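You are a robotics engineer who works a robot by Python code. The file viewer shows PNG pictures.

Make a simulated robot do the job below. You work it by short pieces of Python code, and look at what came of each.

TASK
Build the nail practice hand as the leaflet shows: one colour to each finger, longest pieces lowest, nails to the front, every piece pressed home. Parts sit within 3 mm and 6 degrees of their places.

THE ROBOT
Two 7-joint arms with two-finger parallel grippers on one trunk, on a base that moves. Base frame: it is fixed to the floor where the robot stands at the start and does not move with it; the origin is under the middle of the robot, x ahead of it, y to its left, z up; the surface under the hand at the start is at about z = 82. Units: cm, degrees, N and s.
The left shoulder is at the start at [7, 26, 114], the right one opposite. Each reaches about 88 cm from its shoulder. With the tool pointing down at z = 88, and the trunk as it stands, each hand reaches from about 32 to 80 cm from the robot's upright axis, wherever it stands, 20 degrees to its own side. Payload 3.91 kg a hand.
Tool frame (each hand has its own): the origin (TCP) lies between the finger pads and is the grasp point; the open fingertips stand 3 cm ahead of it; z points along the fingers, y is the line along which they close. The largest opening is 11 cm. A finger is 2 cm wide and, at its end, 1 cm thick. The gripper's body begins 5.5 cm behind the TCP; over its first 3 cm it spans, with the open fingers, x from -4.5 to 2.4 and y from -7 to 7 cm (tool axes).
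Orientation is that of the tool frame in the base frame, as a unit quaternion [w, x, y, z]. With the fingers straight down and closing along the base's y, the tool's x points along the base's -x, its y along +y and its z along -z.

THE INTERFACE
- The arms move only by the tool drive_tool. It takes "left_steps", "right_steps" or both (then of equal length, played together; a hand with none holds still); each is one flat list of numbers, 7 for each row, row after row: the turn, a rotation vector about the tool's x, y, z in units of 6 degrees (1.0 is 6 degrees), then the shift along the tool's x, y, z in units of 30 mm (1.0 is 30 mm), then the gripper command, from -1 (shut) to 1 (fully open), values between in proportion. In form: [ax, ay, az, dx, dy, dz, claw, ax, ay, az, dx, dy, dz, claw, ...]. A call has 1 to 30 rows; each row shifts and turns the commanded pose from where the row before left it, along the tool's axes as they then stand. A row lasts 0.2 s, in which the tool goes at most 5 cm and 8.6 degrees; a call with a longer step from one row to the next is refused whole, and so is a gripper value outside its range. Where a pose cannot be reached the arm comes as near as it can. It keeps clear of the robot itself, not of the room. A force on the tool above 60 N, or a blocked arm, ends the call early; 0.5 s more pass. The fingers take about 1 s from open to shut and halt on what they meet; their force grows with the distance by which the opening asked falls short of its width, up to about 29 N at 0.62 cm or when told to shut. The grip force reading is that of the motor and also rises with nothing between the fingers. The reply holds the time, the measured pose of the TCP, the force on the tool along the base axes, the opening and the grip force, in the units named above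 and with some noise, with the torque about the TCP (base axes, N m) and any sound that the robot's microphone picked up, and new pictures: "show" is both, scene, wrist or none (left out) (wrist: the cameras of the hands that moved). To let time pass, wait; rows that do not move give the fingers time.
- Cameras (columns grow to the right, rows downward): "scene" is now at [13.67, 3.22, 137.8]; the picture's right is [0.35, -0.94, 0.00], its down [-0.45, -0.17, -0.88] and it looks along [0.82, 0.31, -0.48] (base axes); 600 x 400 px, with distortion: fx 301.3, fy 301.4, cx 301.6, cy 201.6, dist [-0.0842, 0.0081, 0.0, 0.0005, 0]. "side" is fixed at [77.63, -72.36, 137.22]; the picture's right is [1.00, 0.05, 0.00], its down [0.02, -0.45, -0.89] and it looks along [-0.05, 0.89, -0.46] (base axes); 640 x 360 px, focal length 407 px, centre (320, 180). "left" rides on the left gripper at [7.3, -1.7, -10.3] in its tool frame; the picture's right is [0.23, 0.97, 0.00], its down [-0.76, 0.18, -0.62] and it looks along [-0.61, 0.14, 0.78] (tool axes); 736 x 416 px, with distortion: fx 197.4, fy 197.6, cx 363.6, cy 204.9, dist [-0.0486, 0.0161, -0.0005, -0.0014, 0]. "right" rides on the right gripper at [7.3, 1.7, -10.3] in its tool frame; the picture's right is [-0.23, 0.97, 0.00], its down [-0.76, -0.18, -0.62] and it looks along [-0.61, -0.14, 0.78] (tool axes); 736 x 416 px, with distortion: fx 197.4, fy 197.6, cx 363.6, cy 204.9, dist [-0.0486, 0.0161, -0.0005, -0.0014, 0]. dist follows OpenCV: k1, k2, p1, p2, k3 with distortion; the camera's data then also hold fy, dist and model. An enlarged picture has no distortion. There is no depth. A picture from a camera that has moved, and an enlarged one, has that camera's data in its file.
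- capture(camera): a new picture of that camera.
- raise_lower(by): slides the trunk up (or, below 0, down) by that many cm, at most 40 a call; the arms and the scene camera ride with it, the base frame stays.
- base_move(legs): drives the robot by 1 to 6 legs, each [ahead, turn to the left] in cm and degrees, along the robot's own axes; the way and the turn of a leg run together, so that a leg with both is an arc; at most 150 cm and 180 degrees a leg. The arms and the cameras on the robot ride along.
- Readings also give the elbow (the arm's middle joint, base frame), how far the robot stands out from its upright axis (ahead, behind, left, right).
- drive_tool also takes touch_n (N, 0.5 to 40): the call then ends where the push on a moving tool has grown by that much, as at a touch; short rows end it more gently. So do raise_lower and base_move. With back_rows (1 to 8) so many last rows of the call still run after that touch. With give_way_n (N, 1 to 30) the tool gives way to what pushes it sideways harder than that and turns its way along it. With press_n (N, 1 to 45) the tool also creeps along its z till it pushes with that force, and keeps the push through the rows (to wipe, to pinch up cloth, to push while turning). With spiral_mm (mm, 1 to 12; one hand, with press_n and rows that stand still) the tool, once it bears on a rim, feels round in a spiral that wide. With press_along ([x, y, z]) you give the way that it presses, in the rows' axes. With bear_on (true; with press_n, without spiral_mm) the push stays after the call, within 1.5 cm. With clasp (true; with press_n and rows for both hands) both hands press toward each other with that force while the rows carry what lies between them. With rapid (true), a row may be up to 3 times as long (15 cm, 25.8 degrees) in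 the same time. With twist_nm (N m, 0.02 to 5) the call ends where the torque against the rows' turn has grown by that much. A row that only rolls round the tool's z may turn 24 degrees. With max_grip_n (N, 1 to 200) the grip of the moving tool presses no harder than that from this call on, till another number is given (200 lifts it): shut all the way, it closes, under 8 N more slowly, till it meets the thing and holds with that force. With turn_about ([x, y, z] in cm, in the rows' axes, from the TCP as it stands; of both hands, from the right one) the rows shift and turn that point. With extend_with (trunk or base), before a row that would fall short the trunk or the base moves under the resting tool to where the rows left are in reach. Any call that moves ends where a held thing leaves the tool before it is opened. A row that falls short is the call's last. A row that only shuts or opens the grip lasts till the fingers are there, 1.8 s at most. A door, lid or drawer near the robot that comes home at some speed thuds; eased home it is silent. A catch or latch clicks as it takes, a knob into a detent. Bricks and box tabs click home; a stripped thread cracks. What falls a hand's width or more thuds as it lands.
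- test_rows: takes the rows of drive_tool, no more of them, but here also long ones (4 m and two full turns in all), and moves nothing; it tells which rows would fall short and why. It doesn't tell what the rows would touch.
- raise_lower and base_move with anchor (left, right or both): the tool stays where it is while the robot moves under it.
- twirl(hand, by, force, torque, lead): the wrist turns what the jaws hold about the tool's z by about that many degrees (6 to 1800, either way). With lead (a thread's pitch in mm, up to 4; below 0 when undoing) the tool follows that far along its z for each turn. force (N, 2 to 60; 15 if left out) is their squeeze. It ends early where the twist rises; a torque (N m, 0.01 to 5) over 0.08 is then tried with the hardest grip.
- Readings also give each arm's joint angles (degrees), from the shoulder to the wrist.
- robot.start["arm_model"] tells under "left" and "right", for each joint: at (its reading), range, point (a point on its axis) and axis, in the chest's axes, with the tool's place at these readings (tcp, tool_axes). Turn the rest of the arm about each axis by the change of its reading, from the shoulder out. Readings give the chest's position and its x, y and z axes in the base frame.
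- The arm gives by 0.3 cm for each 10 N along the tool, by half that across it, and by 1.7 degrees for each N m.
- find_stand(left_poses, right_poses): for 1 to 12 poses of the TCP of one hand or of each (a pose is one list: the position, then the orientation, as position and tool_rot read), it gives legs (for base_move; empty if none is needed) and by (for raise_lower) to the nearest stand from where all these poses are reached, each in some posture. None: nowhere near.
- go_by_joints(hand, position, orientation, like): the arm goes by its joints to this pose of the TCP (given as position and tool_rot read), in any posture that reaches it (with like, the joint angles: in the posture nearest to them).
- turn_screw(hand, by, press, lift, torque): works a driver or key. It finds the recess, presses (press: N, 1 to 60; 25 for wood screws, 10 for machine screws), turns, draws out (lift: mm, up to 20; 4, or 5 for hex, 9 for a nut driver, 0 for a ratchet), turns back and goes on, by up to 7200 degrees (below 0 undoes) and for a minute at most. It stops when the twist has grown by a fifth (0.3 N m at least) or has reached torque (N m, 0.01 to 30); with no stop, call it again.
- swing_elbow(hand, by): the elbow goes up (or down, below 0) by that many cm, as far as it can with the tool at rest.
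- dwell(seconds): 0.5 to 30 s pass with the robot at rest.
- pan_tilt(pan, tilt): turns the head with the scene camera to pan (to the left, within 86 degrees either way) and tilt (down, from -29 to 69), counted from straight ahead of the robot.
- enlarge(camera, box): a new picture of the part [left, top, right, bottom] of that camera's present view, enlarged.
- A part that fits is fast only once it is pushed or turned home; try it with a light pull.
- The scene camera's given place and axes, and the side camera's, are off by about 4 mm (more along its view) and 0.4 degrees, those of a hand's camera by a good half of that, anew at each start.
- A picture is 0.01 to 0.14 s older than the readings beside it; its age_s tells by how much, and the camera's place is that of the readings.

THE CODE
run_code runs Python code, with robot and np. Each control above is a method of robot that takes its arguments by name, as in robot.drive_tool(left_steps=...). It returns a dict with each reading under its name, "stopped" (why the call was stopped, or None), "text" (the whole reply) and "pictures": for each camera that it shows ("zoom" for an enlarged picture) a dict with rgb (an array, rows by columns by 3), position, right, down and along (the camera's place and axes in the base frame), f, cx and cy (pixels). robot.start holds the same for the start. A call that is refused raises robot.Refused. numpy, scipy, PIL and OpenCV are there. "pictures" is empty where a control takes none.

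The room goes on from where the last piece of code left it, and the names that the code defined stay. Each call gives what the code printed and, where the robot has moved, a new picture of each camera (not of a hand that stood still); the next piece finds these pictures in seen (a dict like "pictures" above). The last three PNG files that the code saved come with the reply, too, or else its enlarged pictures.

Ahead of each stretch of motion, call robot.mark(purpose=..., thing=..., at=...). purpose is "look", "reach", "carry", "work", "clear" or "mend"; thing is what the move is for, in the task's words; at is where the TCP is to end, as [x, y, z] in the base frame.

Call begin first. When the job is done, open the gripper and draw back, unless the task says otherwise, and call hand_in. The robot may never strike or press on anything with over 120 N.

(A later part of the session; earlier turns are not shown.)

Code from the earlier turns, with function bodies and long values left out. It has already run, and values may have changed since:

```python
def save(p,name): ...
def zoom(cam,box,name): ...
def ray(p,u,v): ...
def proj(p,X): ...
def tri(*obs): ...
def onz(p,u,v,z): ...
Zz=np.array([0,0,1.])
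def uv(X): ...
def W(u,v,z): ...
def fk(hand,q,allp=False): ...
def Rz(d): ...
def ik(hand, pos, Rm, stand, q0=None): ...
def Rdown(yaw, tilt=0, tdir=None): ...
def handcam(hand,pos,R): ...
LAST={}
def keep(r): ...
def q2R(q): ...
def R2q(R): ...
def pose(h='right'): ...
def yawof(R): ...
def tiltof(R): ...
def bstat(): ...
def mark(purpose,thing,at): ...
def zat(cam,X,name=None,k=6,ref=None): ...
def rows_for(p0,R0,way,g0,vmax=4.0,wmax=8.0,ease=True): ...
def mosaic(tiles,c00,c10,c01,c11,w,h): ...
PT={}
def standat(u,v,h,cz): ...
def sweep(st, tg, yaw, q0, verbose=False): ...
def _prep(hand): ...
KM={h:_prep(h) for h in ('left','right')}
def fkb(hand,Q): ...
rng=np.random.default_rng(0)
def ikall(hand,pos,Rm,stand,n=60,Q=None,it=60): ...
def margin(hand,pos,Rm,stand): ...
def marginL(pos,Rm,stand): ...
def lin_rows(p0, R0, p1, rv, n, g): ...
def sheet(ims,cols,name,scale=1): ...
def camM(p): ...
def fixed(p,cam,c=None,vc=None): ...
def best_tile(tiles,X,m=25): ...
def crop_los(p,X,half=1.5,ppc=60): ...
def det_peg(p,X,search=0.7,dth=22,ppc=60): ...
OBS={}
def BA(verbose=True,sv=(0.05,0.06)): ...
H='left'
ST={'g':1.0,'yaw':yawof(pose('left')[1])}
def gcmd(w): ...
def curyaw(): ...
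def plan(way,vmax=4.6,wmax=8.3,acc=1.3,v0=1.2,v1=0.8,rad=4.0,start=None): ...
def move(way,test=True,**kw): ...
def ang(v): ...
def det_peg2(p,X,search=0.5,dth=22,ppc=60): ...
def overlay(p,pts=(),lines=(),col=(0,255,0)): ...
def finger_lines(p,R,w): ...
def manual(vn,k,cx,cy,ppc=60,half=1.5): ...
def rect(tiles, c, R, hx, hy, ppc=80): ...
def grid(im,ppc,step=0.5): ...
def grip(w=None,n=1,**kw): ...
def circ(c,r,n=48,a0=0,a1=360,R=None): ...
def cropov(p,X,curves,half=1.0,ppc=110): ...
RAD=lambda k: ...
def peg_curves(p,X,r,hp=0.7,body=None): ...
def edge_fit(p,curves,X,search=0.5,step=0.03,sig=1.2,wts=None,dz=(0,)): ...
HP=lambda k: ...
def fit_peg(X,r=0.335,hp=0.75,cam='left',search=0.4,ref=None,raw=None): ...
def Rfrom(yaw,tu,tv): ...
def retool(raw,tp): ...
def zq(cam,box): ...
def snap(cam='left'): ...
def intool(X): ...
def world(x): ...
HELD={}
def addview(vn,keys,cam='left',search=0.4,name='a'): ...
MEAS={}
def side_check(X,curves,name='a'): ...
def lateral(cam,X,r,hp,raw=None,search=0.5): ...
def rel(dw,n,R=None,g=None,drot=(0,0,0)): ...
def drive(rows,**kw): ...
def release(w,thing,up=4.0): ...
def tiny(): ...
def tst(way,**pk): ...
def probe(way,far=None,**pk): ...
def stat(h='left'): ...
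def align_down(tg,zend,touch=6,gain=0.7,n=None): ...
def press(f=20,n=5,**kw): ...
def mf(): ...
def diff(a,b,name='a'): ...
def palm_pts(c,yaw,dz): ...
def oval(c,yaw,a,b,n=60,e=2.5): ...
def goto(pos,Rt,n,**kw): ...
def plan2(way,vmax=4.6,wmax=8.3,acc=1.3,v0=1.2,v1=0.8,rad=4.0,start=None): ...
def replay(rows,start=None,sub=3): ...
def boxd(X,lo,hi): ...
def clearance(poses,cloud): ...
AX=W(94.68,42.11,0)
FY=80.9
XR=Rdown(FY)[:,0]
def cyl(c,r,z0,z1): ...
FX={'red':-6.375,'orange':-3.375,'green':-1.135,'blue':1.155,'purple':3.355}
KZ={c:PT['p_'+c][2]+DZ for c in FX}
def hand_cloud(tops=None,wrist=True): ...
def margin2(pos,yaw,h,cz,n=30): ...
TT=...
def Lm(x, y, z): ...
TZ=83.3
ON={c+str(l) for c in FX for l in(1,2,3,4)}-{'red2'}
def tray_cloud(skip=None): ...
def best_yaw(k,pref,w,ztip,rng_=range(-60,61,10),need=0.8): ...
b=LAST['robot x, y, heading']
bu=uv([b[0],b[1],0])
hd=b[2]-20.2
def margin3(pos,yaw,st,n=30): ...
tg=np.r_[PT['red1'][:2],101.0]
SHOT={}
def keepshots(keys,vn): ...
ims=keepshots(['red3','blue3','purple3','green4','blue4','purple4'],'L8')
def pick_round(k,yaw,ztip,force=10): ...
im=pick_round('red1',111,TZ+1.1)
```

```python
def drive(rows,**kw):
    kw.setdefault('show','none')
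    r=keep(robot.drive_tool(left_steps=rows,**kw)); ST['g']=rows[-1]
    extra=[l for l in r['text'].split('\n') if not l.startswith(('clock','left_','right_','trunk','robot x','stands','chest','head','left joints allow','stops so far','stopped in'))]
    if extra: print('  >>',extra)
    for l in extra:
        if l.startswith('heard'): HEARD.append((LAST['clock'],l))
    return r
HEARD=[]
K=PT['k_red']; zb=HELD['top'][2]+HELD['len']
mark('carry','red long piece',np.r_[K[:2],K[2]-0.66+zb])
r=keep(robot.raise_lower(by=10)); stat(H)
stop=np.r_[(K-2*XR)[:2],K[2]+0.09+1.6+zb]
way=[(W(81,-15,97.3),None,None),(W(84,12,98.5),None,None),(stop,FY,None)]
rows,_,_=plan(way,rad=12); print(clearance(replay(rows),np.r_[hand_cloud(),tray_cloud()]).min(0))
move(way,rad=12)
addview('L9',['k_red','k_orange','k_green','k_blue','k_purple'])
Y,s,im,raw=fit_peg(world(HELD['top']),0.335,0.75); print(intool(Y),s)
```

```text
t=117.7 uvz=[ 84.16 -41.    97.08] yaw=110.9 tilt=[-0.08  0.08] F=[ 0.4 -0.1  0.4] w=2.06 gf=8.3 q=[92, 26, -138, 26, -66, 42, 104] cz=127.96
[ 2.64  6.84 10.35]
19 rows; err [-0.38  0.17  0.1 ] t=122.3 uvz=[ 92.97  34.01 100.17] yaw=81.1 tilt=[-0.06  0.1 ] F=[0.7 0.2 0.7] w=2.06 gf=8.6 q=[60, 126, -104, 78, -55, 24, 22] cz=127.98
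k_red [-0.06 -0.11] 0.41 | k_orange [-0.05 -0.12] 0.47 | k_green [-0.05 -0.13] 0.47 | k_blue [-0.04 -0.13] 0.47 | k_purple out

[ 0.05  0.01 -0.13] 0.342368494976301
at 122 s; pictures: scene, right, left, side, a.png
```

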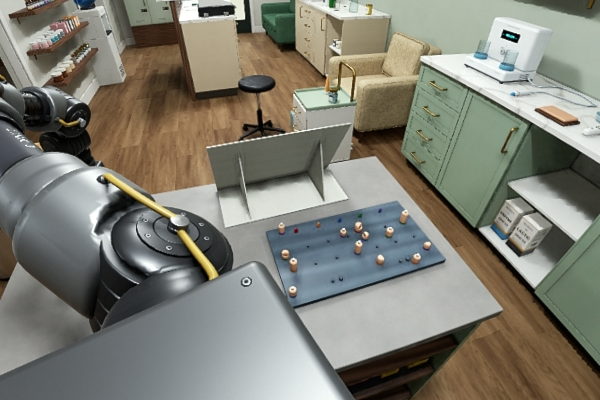

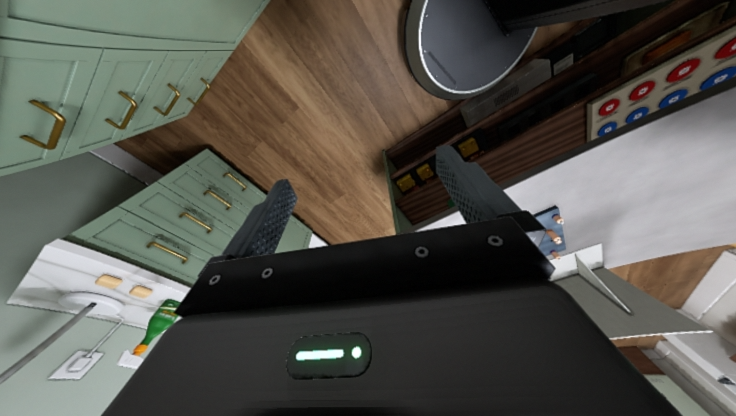

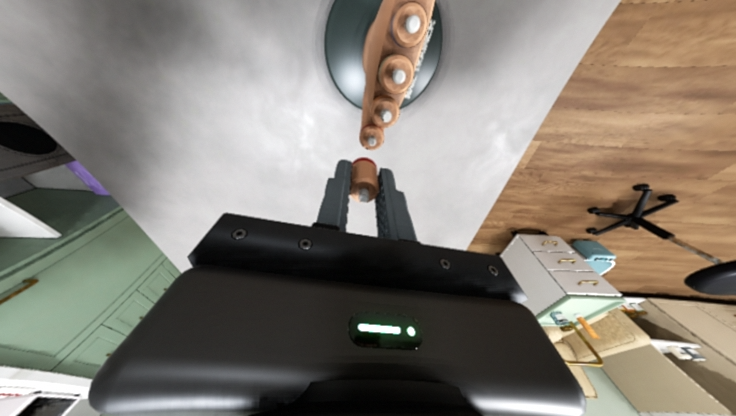

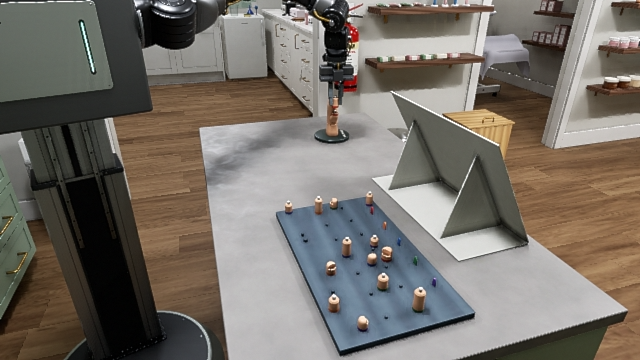

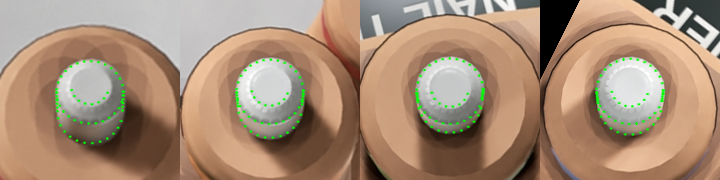

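```python
def offset(keys,search=0.45,show=None):
    """common offset of reference pegs, as the hand camera sees them now"""
    ref=snap('left'); O=[]; ims=[]
    for k in keys:
        a,b=proj(ref['left'],PT[k])
        if not(10<a<726 and 12<b<235): continue
        Y,s,im,raw=fit_peg(PT[k],0.335,0.75,search=search,ref=ref); ims.append(im); O.append(np.r_[(Y-PT[k])[:2],s])
    O=np.array(O); print('  off',[(uv([o[0],o[1],0])[:2].round(2).tolist(),round(float(o[2]),2)) for o in O])
    g=O[O[:,2]>0.27]
    if show: sheet(ims,8,show)
    return np.r_[np.median(g[:,:2],0),0] if len(g) else None
def aim(K,o,yaw=None,held=None):
    h=HELD['top'] if held is None else held; R=pose(H)[1]
    return K+o-(R@np.array([h[0],h[1],zb]))*np.array([1,1,0])
o=np.r_[np.mean([MEAS['k_'+c]-PT['k_'+c] for c in('red','orange','green','blue')],0)[:2],0]
tg=aim(K,o); tg[2]=K[2]+0.09+0.45+zb
move([(tg+Zz*0.9,FY,None),(tg,FY,None)],test=False,v1=0.5,rad=1.2)
o=offset(['k_orange','k_green','k_blue']); tg=aim(K,o); zs=K[2]-0.66+zb; print('to go',uv(tg-pose(H)[0])[:2],'seat z',zs)
mark('work','red long piece',np.r_[tg[:2],zs])
r=align_down(tg,zs+0.2,touch=4,gain=0.9); offset(['k_orange','k_green','k_blue']); tiny()
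```

```text
2 rows; err [ 0.05 -0.15  0.02] t=123.2 uvz=[93.65 35.51 98.94] yaw=81.1 tilt=[ 0.31 -0.08] F=[-0.5  0.1 -0.7] w=2.06 gf=8.3 q=[62, 125, -108, 74, -53, 26, 20] cz=127.99
  off [([0.03, -0.23], 0.45), ([0.02, -0.18], 0.48), ([0.03, -0.17], 0.46)]
to go [-0.   0.1] seat z 97.7187965484528
down: err [-0.14  0.18 -0.07] t=124.4 uvz=[93.51 35.78 97.85] yaw=81.1 tilt=[ 0.31 -0.08] F=[-0.  -0.1  0.1] w=2.06 gf=8.5 q=[64, 124, -110, 73, -52, 25, 20] cz=127.98
  off [([-0.14, -0.03], 0.43), ([-0.13, -0.03], 0.49), ([-0.13, -0.04], 0.48)]
at 124 s; pictures: scene, left, side
```

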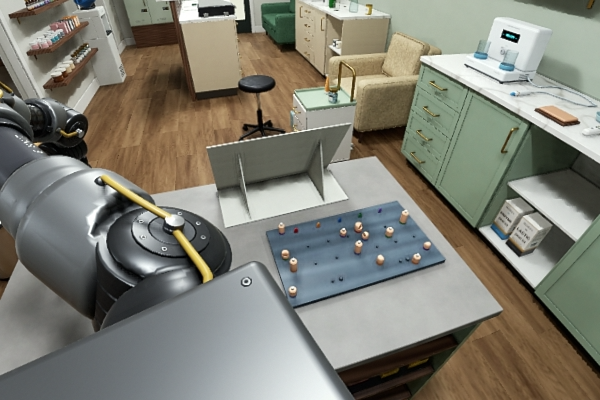

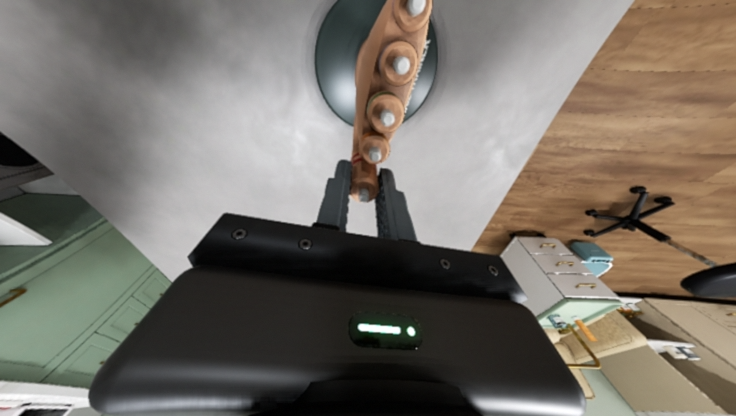

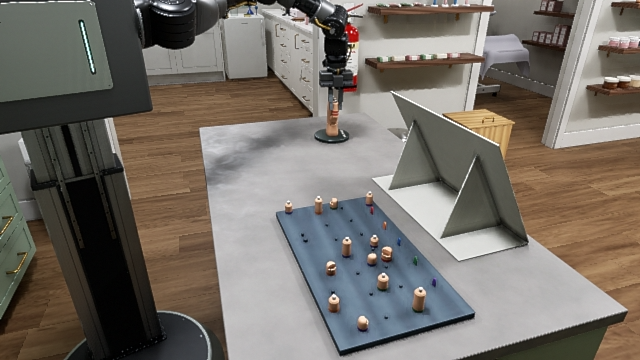

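```python
for f in (5,9,13):
    ok=press(f,4); print(f,mf(),LAST['left_wrist_torque'])
    if ok: break
offset(['k_orange','k_green','k_blue'])
Y,s,im,raw=fit_peg(world(HELD['top']),0.335,0.75); print(intool(Y),s)
sheet([zat('side',AX+Zz*92,ref=snap('side')),zat('scene',AX+Zz*92,ref=snap('scene'))],2,'b')
```

```text
>> ['heard: snap, pop']
t=125.3 uvz=[93.7  35.62 97.65] yaw=81.1 tilt=[ 0.31 -0.08] F=[ 0.3 -1.8  5.1] w=2.06 gf=8.4 q=[64, 124, -111, 73, -52, 25, 20] cz=127.99
5 [ 0.17 -0.35  1.96] [0.01, 0.03, -0.03]
  off [([0.07, -0.18], 0.44), ([0.08, -0.18], 0.5), ([0.08, -0.21], 0.47)]
[ 0.05  0.01 -0.13] 0.34256581746196973
at 125 s; pictures: scene, side, b.png
```

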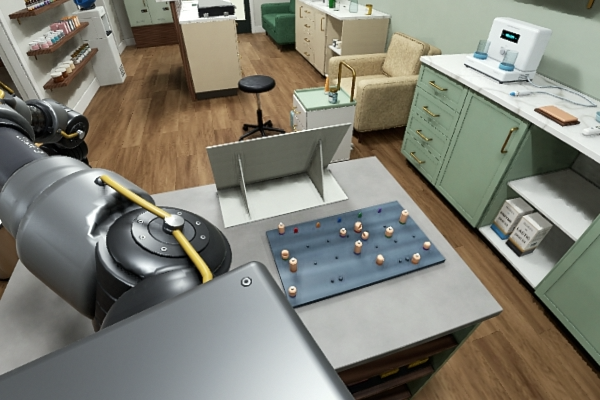

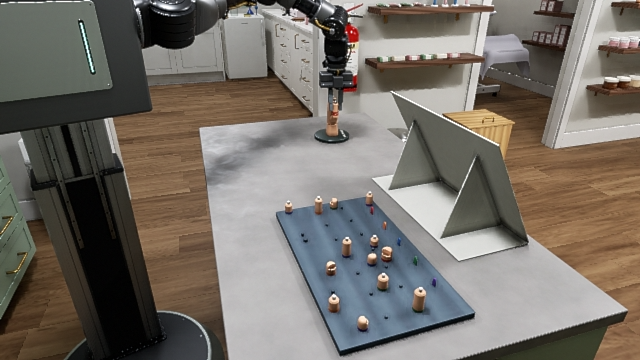

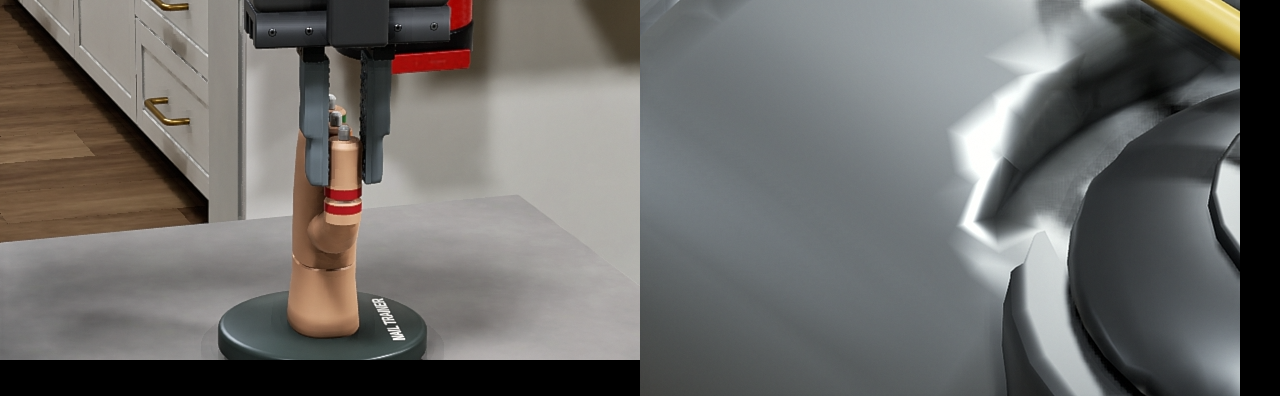

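```python
def sideshot(): return zat('side',AX+Zz*91,ref=snap('side'))
r=drive(rel(Zz*0.2,1)+[0,0,0,0,0,0,-1]*3); print(mf()); ref4=sideshot(); h4=zat('left',PT['k_green'],k=3,ref=snap('left'))
r=drive(rel(Zz*0.13,1)+[0,0,0,0,0,0,-1]*3); print(mf(),LAST['left_wrist_torque']); ref5=sideshot(); diff(ref4,ref5)
Y,s,im,raw=fit_peg(world(HELD['top']),0.335,0.75); print(intool(Y),s)
```

```text
[ 0.52 -0.1   0.69]
[-0.05  0.24 -1.27] [-0.04, 0.04, 0.04]
[ 0.05  0.01 -0.13] 0.34764633048948224
at 127 s; pictures: scene, side, a.png
```

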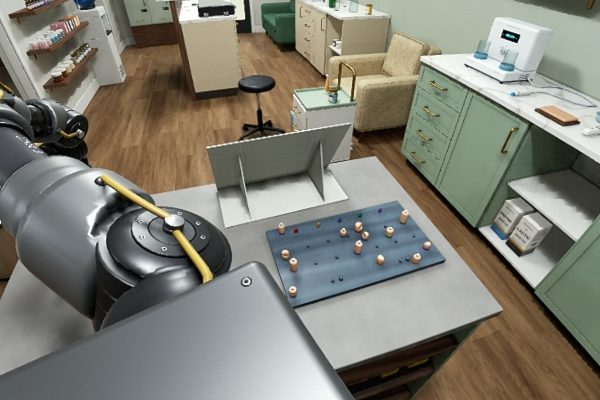

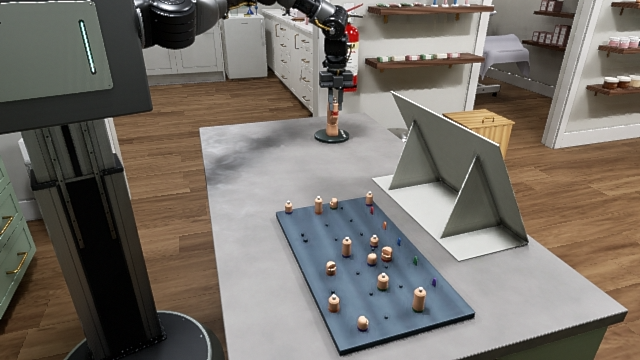

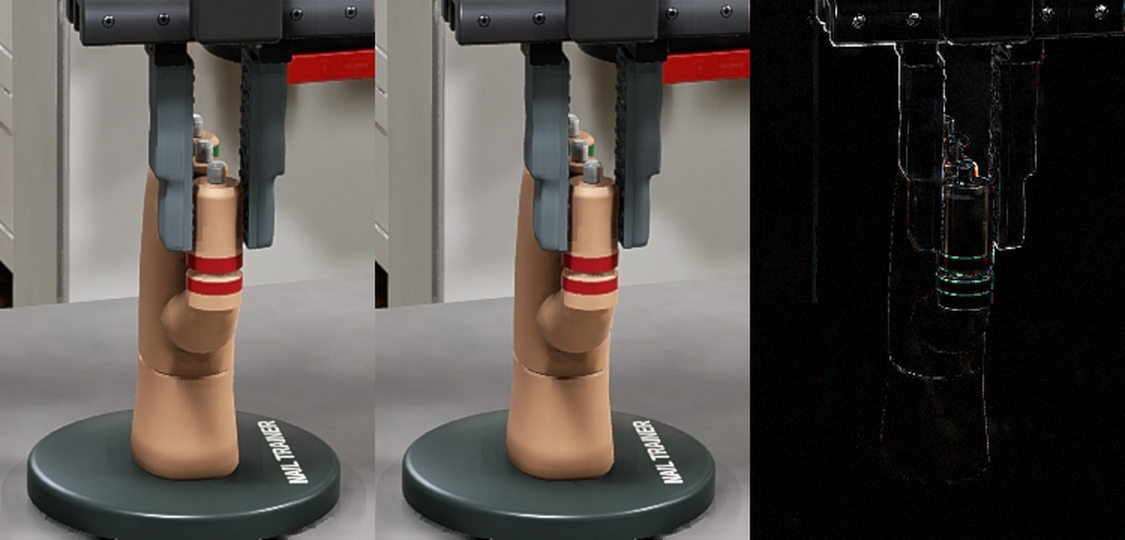

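```python
r=drive(rel(Zz*0.15,1)+[0,0,0,0,0,0,-1]*3); print(mf(),LAST['left_wrist_torque']); ref6=sideshot(); diff(ref4,ref6)
Y,s,im,raw=fit_peg(world(HELD['top']),0.335,0.75); print(intool(Y),s)
```

```text
[-0.04  0.79 -2.64] [-0.17, -0.03, 0.01]
[ 0.06 -0.   -0.13] 0.34801977418504376
at 128 s; pictures: scene, side, a.png
```

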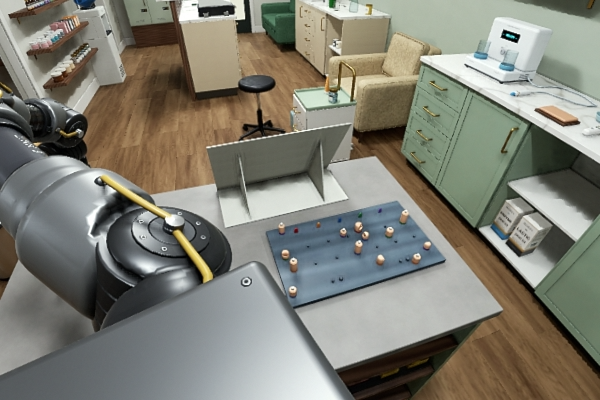

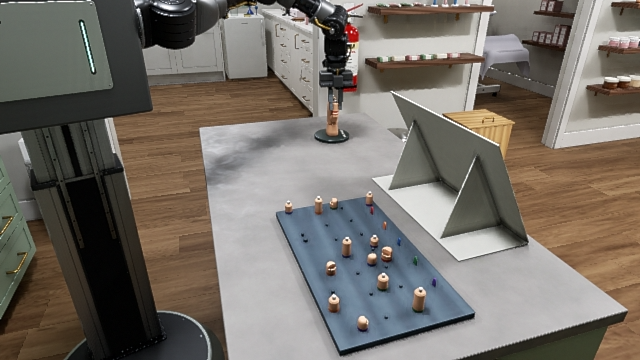

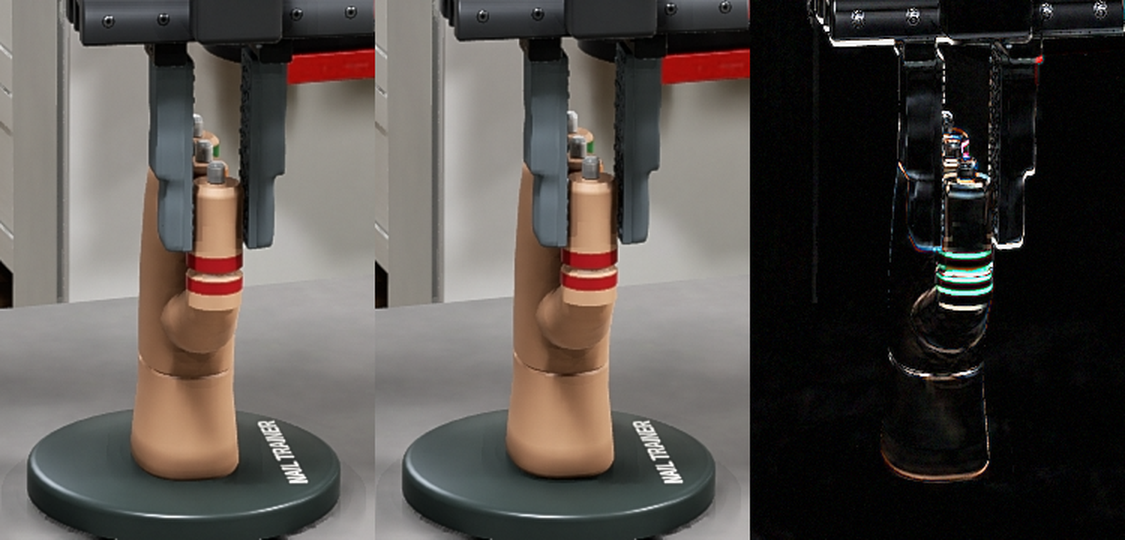

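```python
TOPS=dict(KZ); NAILS=set()
def placed(c,l,K):
    PT[f'{c}_{l}']=np.r_[K[:2],K[2]-0.66+HELD['len']]; TOPS[c]=PT[f'{c}_{l}'][2]
placed('red',1,K); print(TOPS)
def clouds(skip=None): return np.r_[hand_cloud(TOPS),tray_cloud(skip)]
def leave_to(X,yaw,w,zh=92.0,zm=94.5,um=82,exit_=None,go=True,vs=(10,-6)):
    """from the hand model to a hover over X on the tray; picks a path that keeps the shoulder in its good posture"""
    p,R=pose(H); xr=(p-AX)@XR; ex=p+XR*(min(-9.5,xr-4)-xr)+Zz*1.0; h=np.r_[X[:2],zh]
    for zm_,um_ in [(zm,um),(zm-1.5,um),(zm-1.5,um+4),(92,um+4),(92,um-4)]:
        vm=max(vs[1],uv(X)[1]+9)
        way=[(ex,curyaw(),None),(W(um_+2,vs[0],zm_+0.3*max(0,ex[2]-zm_-4)),None,gcmd(w)),(W((um_+uv(X)[0])/2,vm,min(zm_,max(zh+1,92.5))),None,None),(h,yaw,None)]
        n,t=probe(way,rad=8,far=W(68,-40,92)); rows=plan(way,rad=8)[0]; c=clearance(replay(rows),clouds()).min(0)
        if 'every' in t and c.min()>0.35: break
        print('no',zm_,um_,t,c)
    else: raise RuntimeError('no path')
    print('clear',c)
    if go: return move(way,rad=8,test=False)
r=drive(rel(-Zz*0.24,1)); 
release(4.2,'red long piece')
mark('reach','orange long piece',np.r_[PT['orange1'][:2],87.4])
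leave_to(PT['orange1'],71,3.6)
addview('L10',['orange1','blue2','purple1','blue1'])
```

```text
{'red': np.float64(97.8441192534868), 'orange': np.float64(97.78209033433203), 'green': np.float64(98.20267079075751), 'blue': np.float64(97.79915914163057), 'purple': np.float64(97.09995065131695)}
t=129.3 uvz=[93.53 35.7  97.96] yaw=81.0 tilt=[ 0.31 -0.08] F=[1.1 0.4 0.5] w=4.16 gf=0.0 q=[64, 124, -110, 73, -52, 25, 20] cz=128.06
clear [0.85 5.65 8.56]
14 rows; err [-0.04 -0.16 -0.11] t=132.5 uvz=[ 73.28 -10.71  91.89] yaw=71.1 tilt=[-0.05 -0.15] F=[-1.1 -0.   0.1] w=3.56 gf=0.0 q=[68, 81, -88, 122, -75, -13, 95] cz=128.04
orange1 [ 0.02 -0.13] 0.43 | blue2 [ 0.   -0.13] 0.38 | purple1 [ 0.06 -0.14] 0.37 | blue1 [-0.34 -0.06] 0.1 |
at 133 s; pictures: scene, left, side, a.png
```

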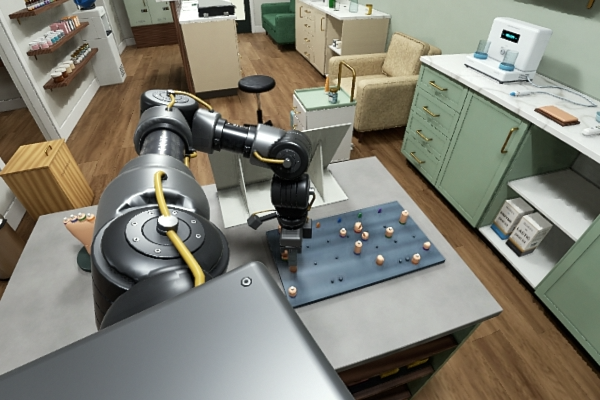

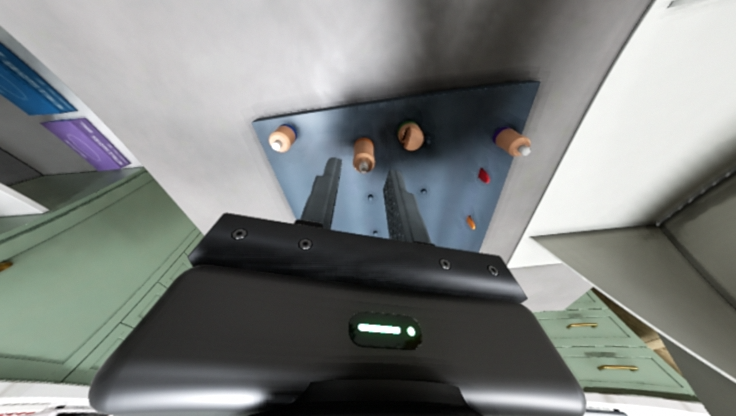

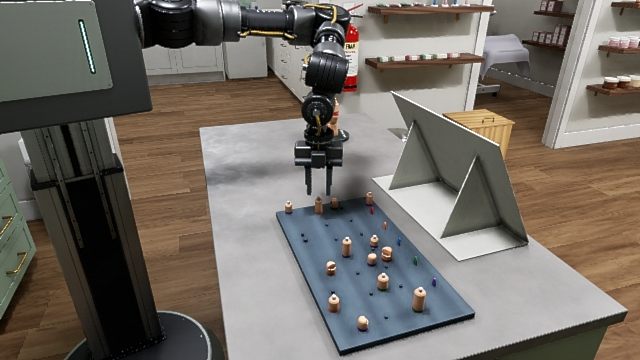

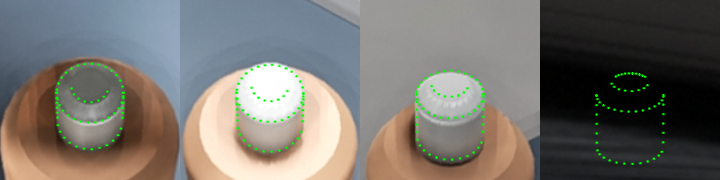

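```python
OBS.pop(('L10','blue1'))
def offset3(keys,search=0.4,show=None,sz=0.1,verbose=True):
    ref=snap('left'); A=np.diag([1e-3,1e-3,1/sz**2]); b=np.zeros(3); rays=[]; ims=[]; cp=ref['left']['position']
    for k in keys:
        a,b_=proj(ref['left'],PT[k])
        if (PT[k]-cp)@ref['left']['along']<2 or not(10<a<726 and 12<b_<260): continue
        Y,s,im,raw=fit_peg(PT[k],0.335,0.75,search=search,ref=ref); ims.append(im)
        if s<0.3: continue
        o=fixed(raw,'left')['position']; d=(Y-o)/np.linalg.norm(Y-o); Mx=np.eye(3)-np.outer(d,d); A+=Mx/0.025**2; b+=Mx@(o-PT[k])/0.025**2; rays.append((k,o,Mx))
    if show and ims: sheet(ims,8,show)
    if not rays: print('  no references'); return None
    o3=np.linalg.solve(A,b); res={k:round(float(np.linalg.norm(Mx@(PT[k]+o3-o))),2) for k,o,Mx in rays}
    if verbose: print('  off',uv(o3),res)
    return o3
def tray_refs(X,skip=None,n=5): return sorted([k for k in ON if k[-1] in'12' and k!=skip],key=lambda k:np.linalg.norm(PT[k]-X))[:n]
def pick_round(k,yaw,ztip,force=10):
    o=offset3(tray_refs(PT[k])); X=PT[k]+o
    Y,s,im,raw=fit_peg(X,0.335,0.75,search=0.4); assert s>0.27,s
    zg=ztip+3+o[2]; HELD['len']=PT[k][2]-TZ; ztop=zg-X[2]
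    move([(np.r_[Y[:2],zg],yaw,None)],v1=0.6); grip(max_grip_n=force); ON.discard(k)
    Y,s,im,raw=fit_peg(world([0,0,ztop]),0.335,0.75,search=0.5); HELD['top']=intool(Y); HELD['zb']=ztop+HELD['len']; print('held',HELD['top'],round(s,2)); return im
def hand_refs(c=None): return [('k_'+a if TOPS[a]==KZ[a] else [f'{a}_{l}' for l in(1,2) if f'{a}_{l}' in PT][-1]) for a in FX if a!=c and a not in TIPS]
TIPS=set()
def top_key(c): return 'k_'+c if TOPS[c]==KZ[c] else [f'{c}_{l}' for l in(1,2) if f'{c}_{l}' in PT][-1]
def carry_to(c,lift=6.0,zc=None,yaw=None,pre=()):
    K=PT[top_key(c)]; zb=HELD['zb']; p,R=pose(H); yaw=FY if yaw is None else yaw
    order=list(FX); before=order[:order.index(c)]
    zclear=max([TOPS[a]+0.1 for a in before+[c]])+1.3+zb
    h=np.r_[K[:2],zc or max(zclear,K[2]+3.3+zb)]
    z1=max(p[2]+0.5,88.4+zb+0.9)
    way=list(pre)+[(np.r_[p[:2],z1+1.2],None,None),(W(min(84,max(uv(p)[0]+4,80)),max(uv(p)[1]+12,8),max(z1+1.2,(z1+h[2])/2)),None,None),(np.r_[(AX-XR*11)[:2],max(h[2],zclear)+0.4],yaw,None),(h,yaw,None)]
    rows=plan(way,rad=6)[0]; ps=replay(rows); cl=clouds(); cg=clearance(ps,cl).min(0)
    hb=min(np.min(np.hypot(np.maximum(np.hypot(*((cl-q)@Rq)[:,:2].T)-1.1,0),np.maximum(((cl-q)@Rq)[:,2]-zb,0))) for q,Rq,_ in ps[3:])
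    print('clear',cg,round(float(hb),2)); assert min(cg.min(),hb)>0.3
    return move(way,rad=6)
im=pick_round('orange1',71,TZ+1.1)
mark('carry','orange long piece',np.r_[PT['k_orange'][:2],KZ['orange']-0.66+HELD['zb']])
carry_to('orange')
o=offset3(hand_refs(),show='a'); Y,s,im,raw=fit_peg(world(HELD['top']),0.335,0.75); print(intool(Y),s)
```

```text
off [ 0.02 -0.12  0.04] {'orange1': 0.01, 'blue2': 0.01, 'purple1': 0.0}
3 rows; err [-0.01  0.16 -0.02] t=133.8 uvz=[ 73.32 -10.5   87.42] yaw=70.9 tilt=[0.05 0.15] F=[-0.4 -0.4  0.3] w=3.56 gf=0.1 q=[62, 78, -90, 117, -68, -17, 90] cz=128.02
t=135.7 uvz=[ 73.37 -10.55  87.43] yaw=70.9 tilt=[0.01 0.26] F=[ 0.4 -0.5 -0.2] w=1.83 gf=8.6 q=[63, 78, -90, 117, -68, -16, 90] cz=128.02
held [-0.07  0.02 -0.5 ] 0.43
clear [ 1.27  6.83 11.28] 2.34
16 rows; err [ 0.04  0.01 -0.19] t=139.5 uvz=[ 94.18  38.78 104.99] yaw=80.8 tilt=[ 0.02 -0.26] F=[-0.4 -0.3 -0.6] w=1.83 gf=8.3 q=[58, 127, -102, 66, -61, 32, 11] cz=128.33
  off [-0.08 -0.23  0.05] {'k_orange': 0.02, 'k_green': 0.01, 'k_blue': 0.02, 'k_purple': 0.02}
[-0.06  0.   -0.5 ] 0.3207677748188343
at 139 s; pictures: scene, left, side, a.png
```

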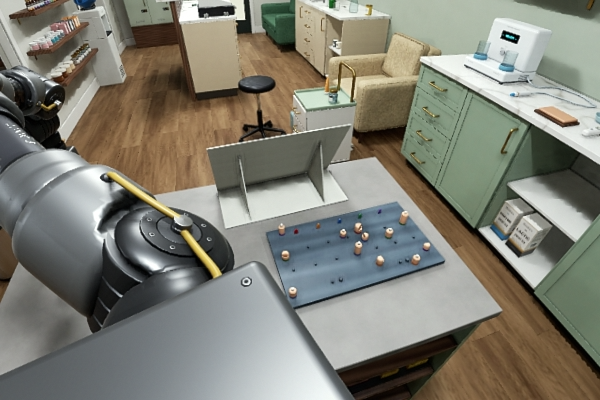

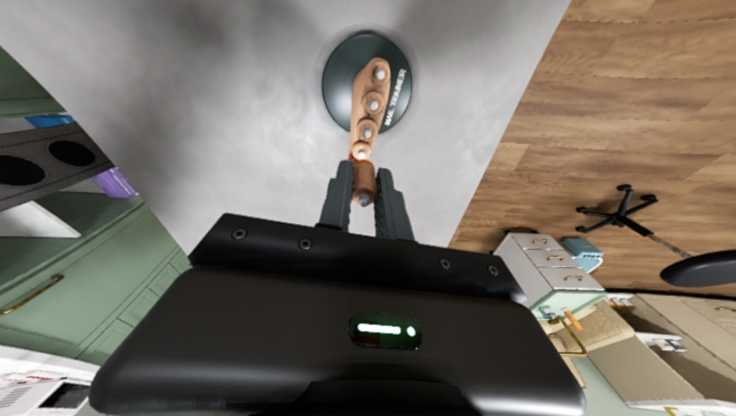

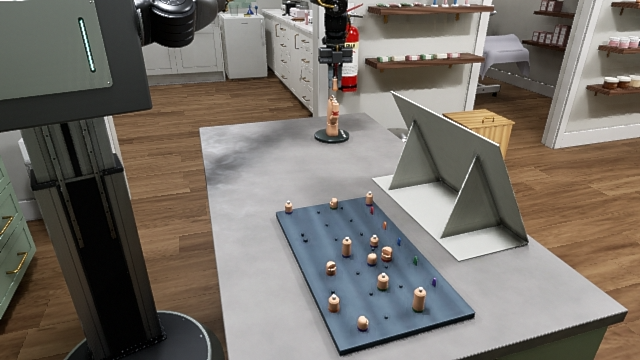

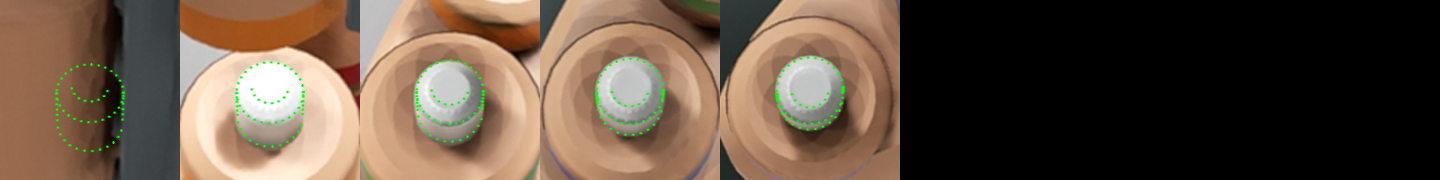

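```python
def sink(dxy,dz,touch=4):
    n=max(3,int(np.ceil(dz/0.48))); R=pose(H)[1]; m=max(1,min(3,n-3)); rows=[]
    for i in range(n): rows+=rel((dxy/m if i<m else 0*dxy)-Zz*dz/n,1,R)
    r=drive(rows,touch_n=touch); stat(H); return r
def seat(c,o,thing,gap=0.2):
    K=PT[top_key(c)]; p,R=pose(H); h=HELD['top']; zb=HELD['zb']
    d=(K+o-(p+R@np.array([h[0],h[1],zb])))*np.array([1,1,0]); zs=K[2]+o[2]-0.66+zb; print('to go',uv(d)[:2],'seat',round(zs,2))
    mark('work',thing,np.r_[(p+d)[:2],zs]); n0=len(HEARD)
    r=sink(d,p[2]-zs-gap)
    if r['stopped'] and pose(H)[0][2]>zs+0.4: print('STUCK high by',pose(H)[0][2]-zs); return False
    for f in (5,8,12):
        if len(HEARD)>n0: break
        press(f,3)
    print('z vs seat',round(pose(H)[0][2]-zs,2),HEARD[n0:]); return len(HEARD)>n0
K=PT[top_key('orange')]; ok=seat('orange',o,'orange long piece'); print(ok)
sheet([sideshot()],1,'b')
```

```text
to go [-0.14 -0.14] seat 101.27
t=141.5 uvz=[ 94.05  38.71 101.51] yaw=80.8 tilt=[ 0.02 -0.26] F=[-0.1 -1.1  0. ] w=1.83 gf=8.6 q=[64, 126, -106, 66, -60, 29, 11] cz=127.85
  >> ['heard: snap']
t=142.4 uvz=[ 94.09  38.8  101.34] yaw=80.8 tilt=[0.26 0.02] F=[ 1.4 -0.5  6. ] w=1.83 gf=8.1 q=[64, 125, -107, 65, -60, 29, 11] cz=128.06
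z vs seat 0.07 [(142.4, 'heard: snap')]
True
at 142 s; pictures: scene, left, side, b.png
```

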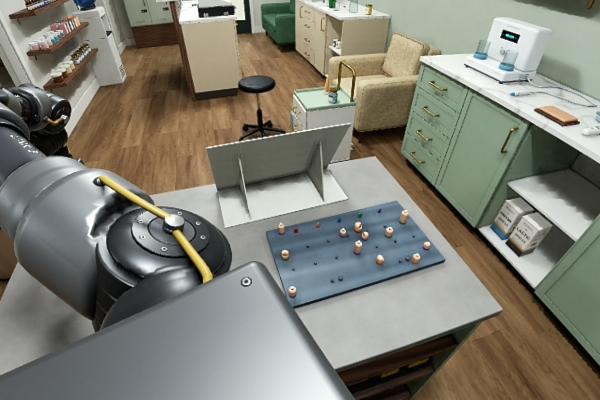

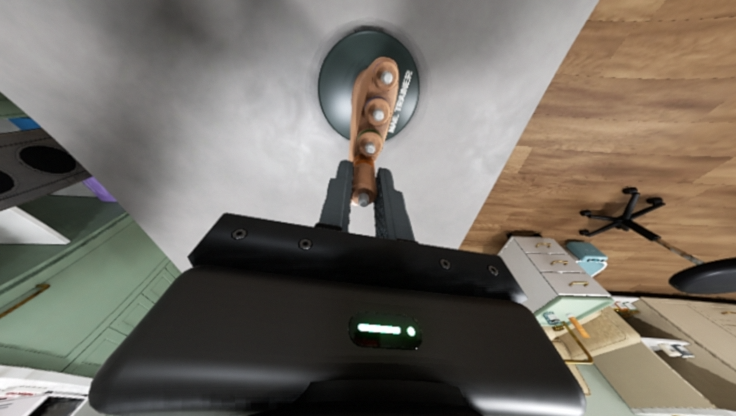

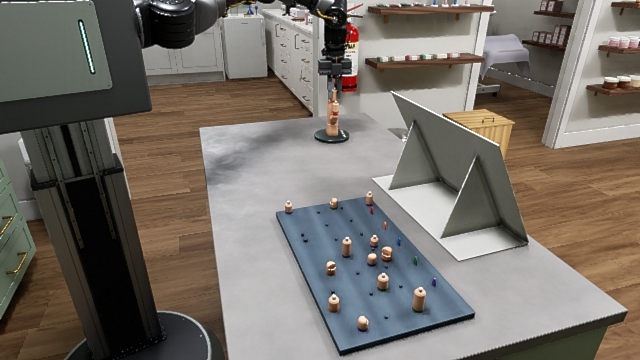

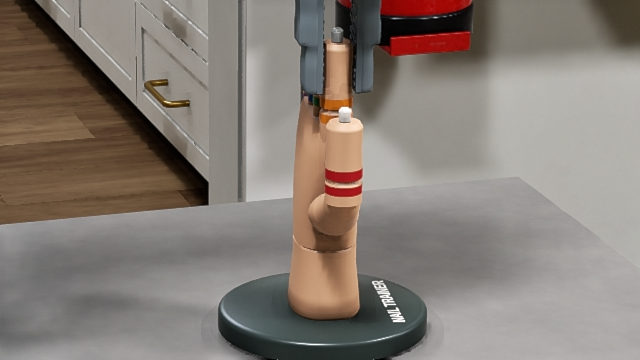

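```python
placed('orange',1,K)
release(4.2,'orange long piece')
mark('reach','green long piece',np.r_[PT['green1'][:2],87.4])
leave_to(W(79,-24,0),96,3.6,zh=93.5)
r=keep(robot.base_move(legs=[[-4,0],[0,-15],[7,0]])); bstat(); stat(H); ST['yaw']=yawof(pose(H)[1]); tiny()
```

```text
t=143.8 uvz=[ 94.2   38.83 101.19] yaw=80.8 tilt=[-0.1  -0.06] F=[0.4 0.7 0.9] w=4.2 gf=0.0 q=[64, 125, -107, 65, -60, 29, 11] cz=127.98
clear [1.05 4.97 7.77]
17 rows; err [-0.17 -0.27  0.14] t=147.5 uvz=[ 78.83 -24.27  93.64] yaw=96.0 tilt=[-0.07  0.09] F=[-0.1 -0.2 -0.1] w=3.63 gf=0.1 q=[87, 64, -101, 92, -76, -2, 108] cz=127.4
base [16.85  4.65] hd -89.2 chest [13.79, 10.49, 127.42] out [52.7, 28.4, 65.7, 55.9] head [58.0, 41.9]
t=150.6 uvz=[ 67.7  -42.1   93.57] yaw=81.0 tilt=[-0.06 -0.57] F=[ 0.2 -0.2  0.2] w=3.63 gf=0.0 q=[87, 64, -101, 92, -76, -2, 108] cz=127.42
at 151 s; pictures: scene, right, left, side
```

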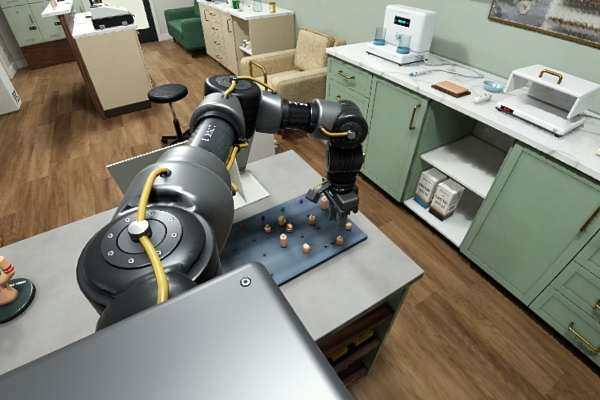

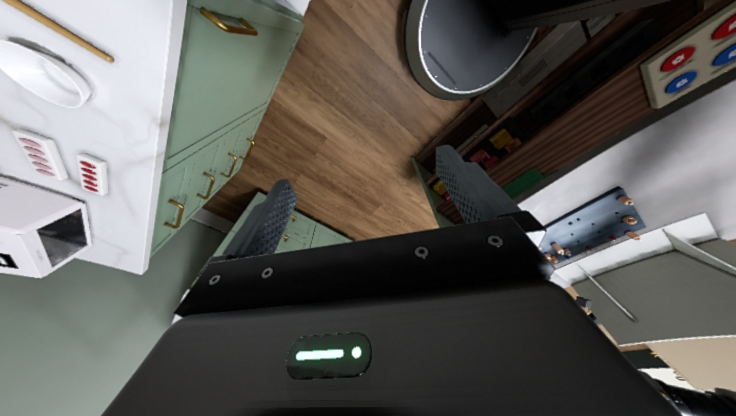

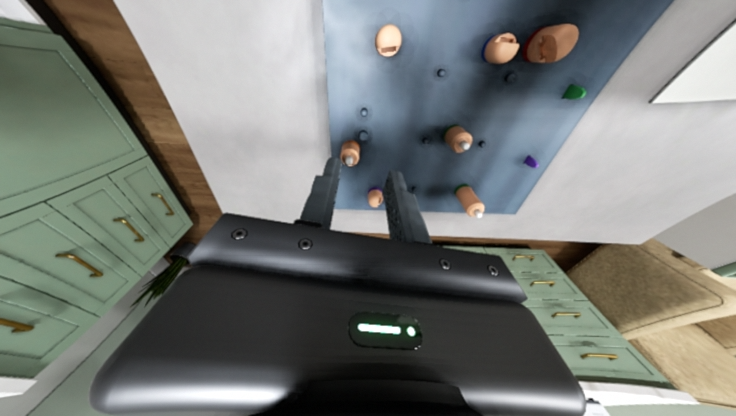

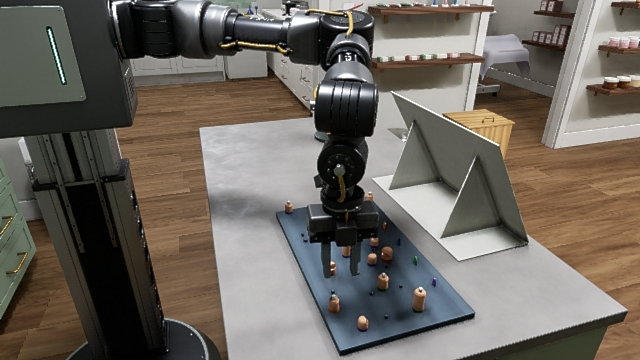

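```python
VO={'L8':W(0.085,0.02,0)}
VO['L11']=offset3(['orange2','green2','green1']); keepshots(['orange3','blue3','red3','purple3','green4','purple4'],'L11')
X=PT['green1']; move([(np.r_[X[:2],92.6],81,None)])
VO['L12']=offset3(['green1','green2','orange2']); keepshots(['purple3','green4','purple4'],'L12')
im=pick_round('green1',81,TZ+1.1)
mark('carry','green long piece',np.r_[PT['k_green'][:2],KZ['green']-0.66+HELD['zb']])
p=pose(H)[0]
move([(p+Zz*6.5,None,None),(W(72,-33,95),65,None)],rad=4,v1=1.2)
r=keep(robot.base_move(legs=[[0,21]])); bstat(); stat(H); ST['yaw']=yawof(pose(H)[1]); tiny()
```

```text
off [ 0.17 -0.05 -0.01] {'orange2': 0.01, 'green2': 0.01, 'green1': 0.02}
6 rows; err [-0.1   0.04 -0.11] t=152.2 uvz=[ 80.54 -47.46  92.49] yaw=80.9 tilt=[0.18 0.37] F=[ 0.4 -1.2 -0.7] w=3.63 gf=0.0 q=[87, 53, -111, 46, -72, 14, 76] cz=127.81
  off [ 0.11 -0.08  0.03] {'green1': 0.01, 'green2': 0.01, 'orange2': 0.01}
  off [ 0.11 -0.08  0.04] {'green1': 0.01, 'green2': 0.01, 'orange2': 0.01}
3 rows; err [-0.23  0.06  0.05] t=153.3 uvz=[ 80.53 -47.51  87.49] yaw=80.8 tilt=[-0.1  -0.06] F=[-0.5  0.6  0.3] w=3.63 gf=0.0 q=[80, 50, -111, 38, -66, 18, 74] cz=127.81
t=155.2 uvz=[ 80.66 -47.65  87.52] yaw=80.8 tilt=[-0.1  -0.06] F=[-0.6 -0.2  0.7] w=1.89 gf=9.1 q=[80, 50, -111, 38, -66, 18, 74] cz=127.81
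held [ 0.11  0.   -0.9 ] 0.45
7 rows; err [ 0.01  0.01 -0.06] t=157.2 uvz=[ 72.01 -32.99  94.94] yaw=65.3 tilt=[ 0.28 -0.38] F=[-0.1  0.5 -0.3] w=1.89 gf=8.3 q=[92, 79, -106, 106, -76, -4, 90] cz=127.77
base [16.82  4.97] hd -68.2 chest [13.83, 10.17, 127.84] out [46.3, 28.4, 69.4, 56.1] head [58.0, 41.9]
t=158.9 uvz=[ 81.76 -10.71  95.12] yaw=86.2 tilt=[ 0.22 -0.13] F=[0.5 0.2 0. ] w=1.89 gf=8.5 q=[92, 79, -106, 105, -76, -3, 90] cz=127.84
at 159 s; pictures: scene, right, left, side
```

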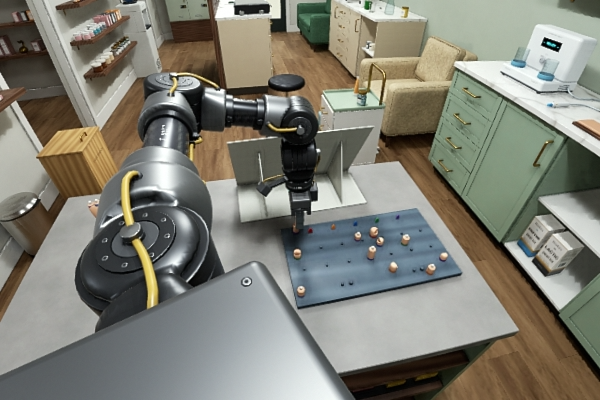

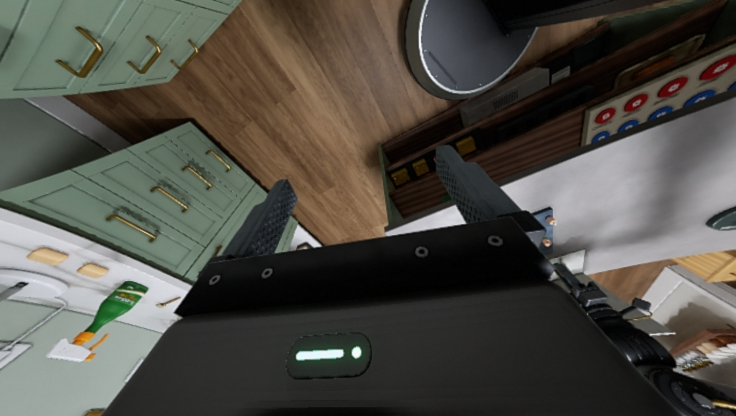

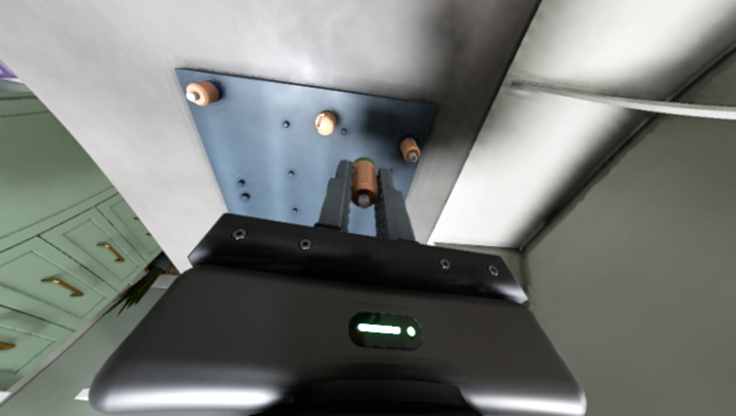

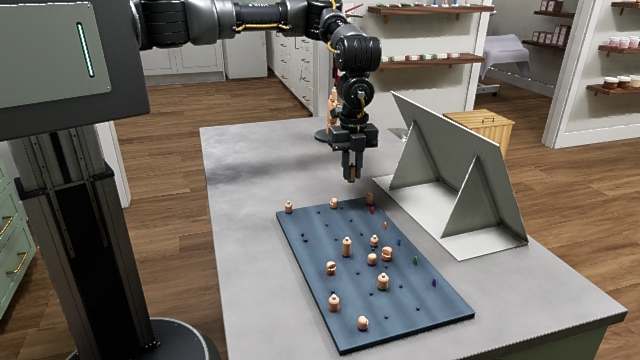

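```python
VO['L13']=offset3(['blue2','purple1']); keepshots(['green3','red4'],'L13')
def carry_to(c,zc=None,yaw=None,lift=True,hxy=None):
    K=PT[top_key(c)]; zb=HELD['zb']; p,R=pose(H); yaw=FY if yaw is None else yaw
    order=list(FX); before=order[:order.index(c)]
    zclear=max([TOPS[a]+0.1 for a in before+[c]])+1.3+zb
    h=np.r_[K[:2] if hxy is None else hxy[:2],zc or max(zclear,K[2]+3.3+zb)]
    tall=max([PT[k][2] for k in ON]+[84])+0.1; z1=max(p[2]+2.5,tall+zb+1.0); pu=uv(p)
    way=([(np.r_[p[:2],z1+1.0],None,None)] if lift else [])+[(W(min(84,max(pu[0]+4,80)),max(pu[1]+12,8),max(z1+1.0,(z1+h[2])/2)),None,None),(np.r_[(AX-XR*12)[:2],max(h[2],zclear)+0.4],yaw,None),(h,yaw,None)]
    rows=plan(way,rad=6)[0]; ps=replay(rows); cl=clouds(); cg=clearance(ps,cl).min(0)
    hb=min(np.min(np.hypot(np.maximum(np.hypot(*((cl-q)@Rq)[:,:2].T)-1.1,0),np.maximum(((cl-q)@Rq)[:,2]-zb,0))) for q,Rq,_ in ps[3:])
    print('clear',cg,round(float(hb),2)); assert min(cg.min(),hb)>0.3
    return move(way,rad=6)
def finish_round(c,l,thing,lift=True):
    K=PT[top_key(c)]; mark('carry',thing,np.r_[K[:2],K[2]-0.66+HELD['zb']]); carry_to(c,lift=lift)
    order=list(FX); o=offset3([top_key(a) for a in order[order.index(c):]],show='a')
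    Y,s,im,raw=fit_peg(world(HELD['top']),0.335,0.75); h=intool(Y); print('held',h,round(s,2)); assert o is not None and np.linalg.norm(h-HELD['top'])<0.15
    ok=seat(c,o,thing)
    if ok: placed(c,l,K)
    return ok
print(finish_round('green',1,'green long piece',lift=False))
```

```text
off [-0.02 -0.03  0.04] {'blue2': 0.02, 'purple1': 0.02}
clear [ 2.43  6.71 13.82] 1.33
15 rows; err [ 0.02 -0.02 -0.08] t=162.8 uvz=[ 94.52  40.97 107.14] yaw=81.1 tilt=[-0.2  -0.12] F=[ 0.8 -0.2  0.9] w=1.89 gf=8.7 q=[46, 119, -97, 55, -59, 42, 6] cz=127.79
  off [ 0.02 -0.26 -0.02] {'k_green': 0.03, 'k_blue': 0.02, 'k_purple': 0.02}
held [ 0.13 -0.   -0.9 ] 0.37
to go [-0.01 -0.34] seat 101.62
t=165.9 uvz=[ 94.56  40.76 102.45] yaw=81.2 tilt=[-0.16  0.04] F=[-1.1  0.6 -0.4] w=1.89 gf=8.8 q=[53, 116, -104, 56, -56, 38, 9] cz=127.79 STOP=stopped in row 12 (left hand): the force on the tool changed by as much as was asked; the commanded pose now lies on the row's line, as far along as the tool got
STUCK high by 0.8283891005282555
False
at 166 s; pictures: scene, left, side, a.png
```

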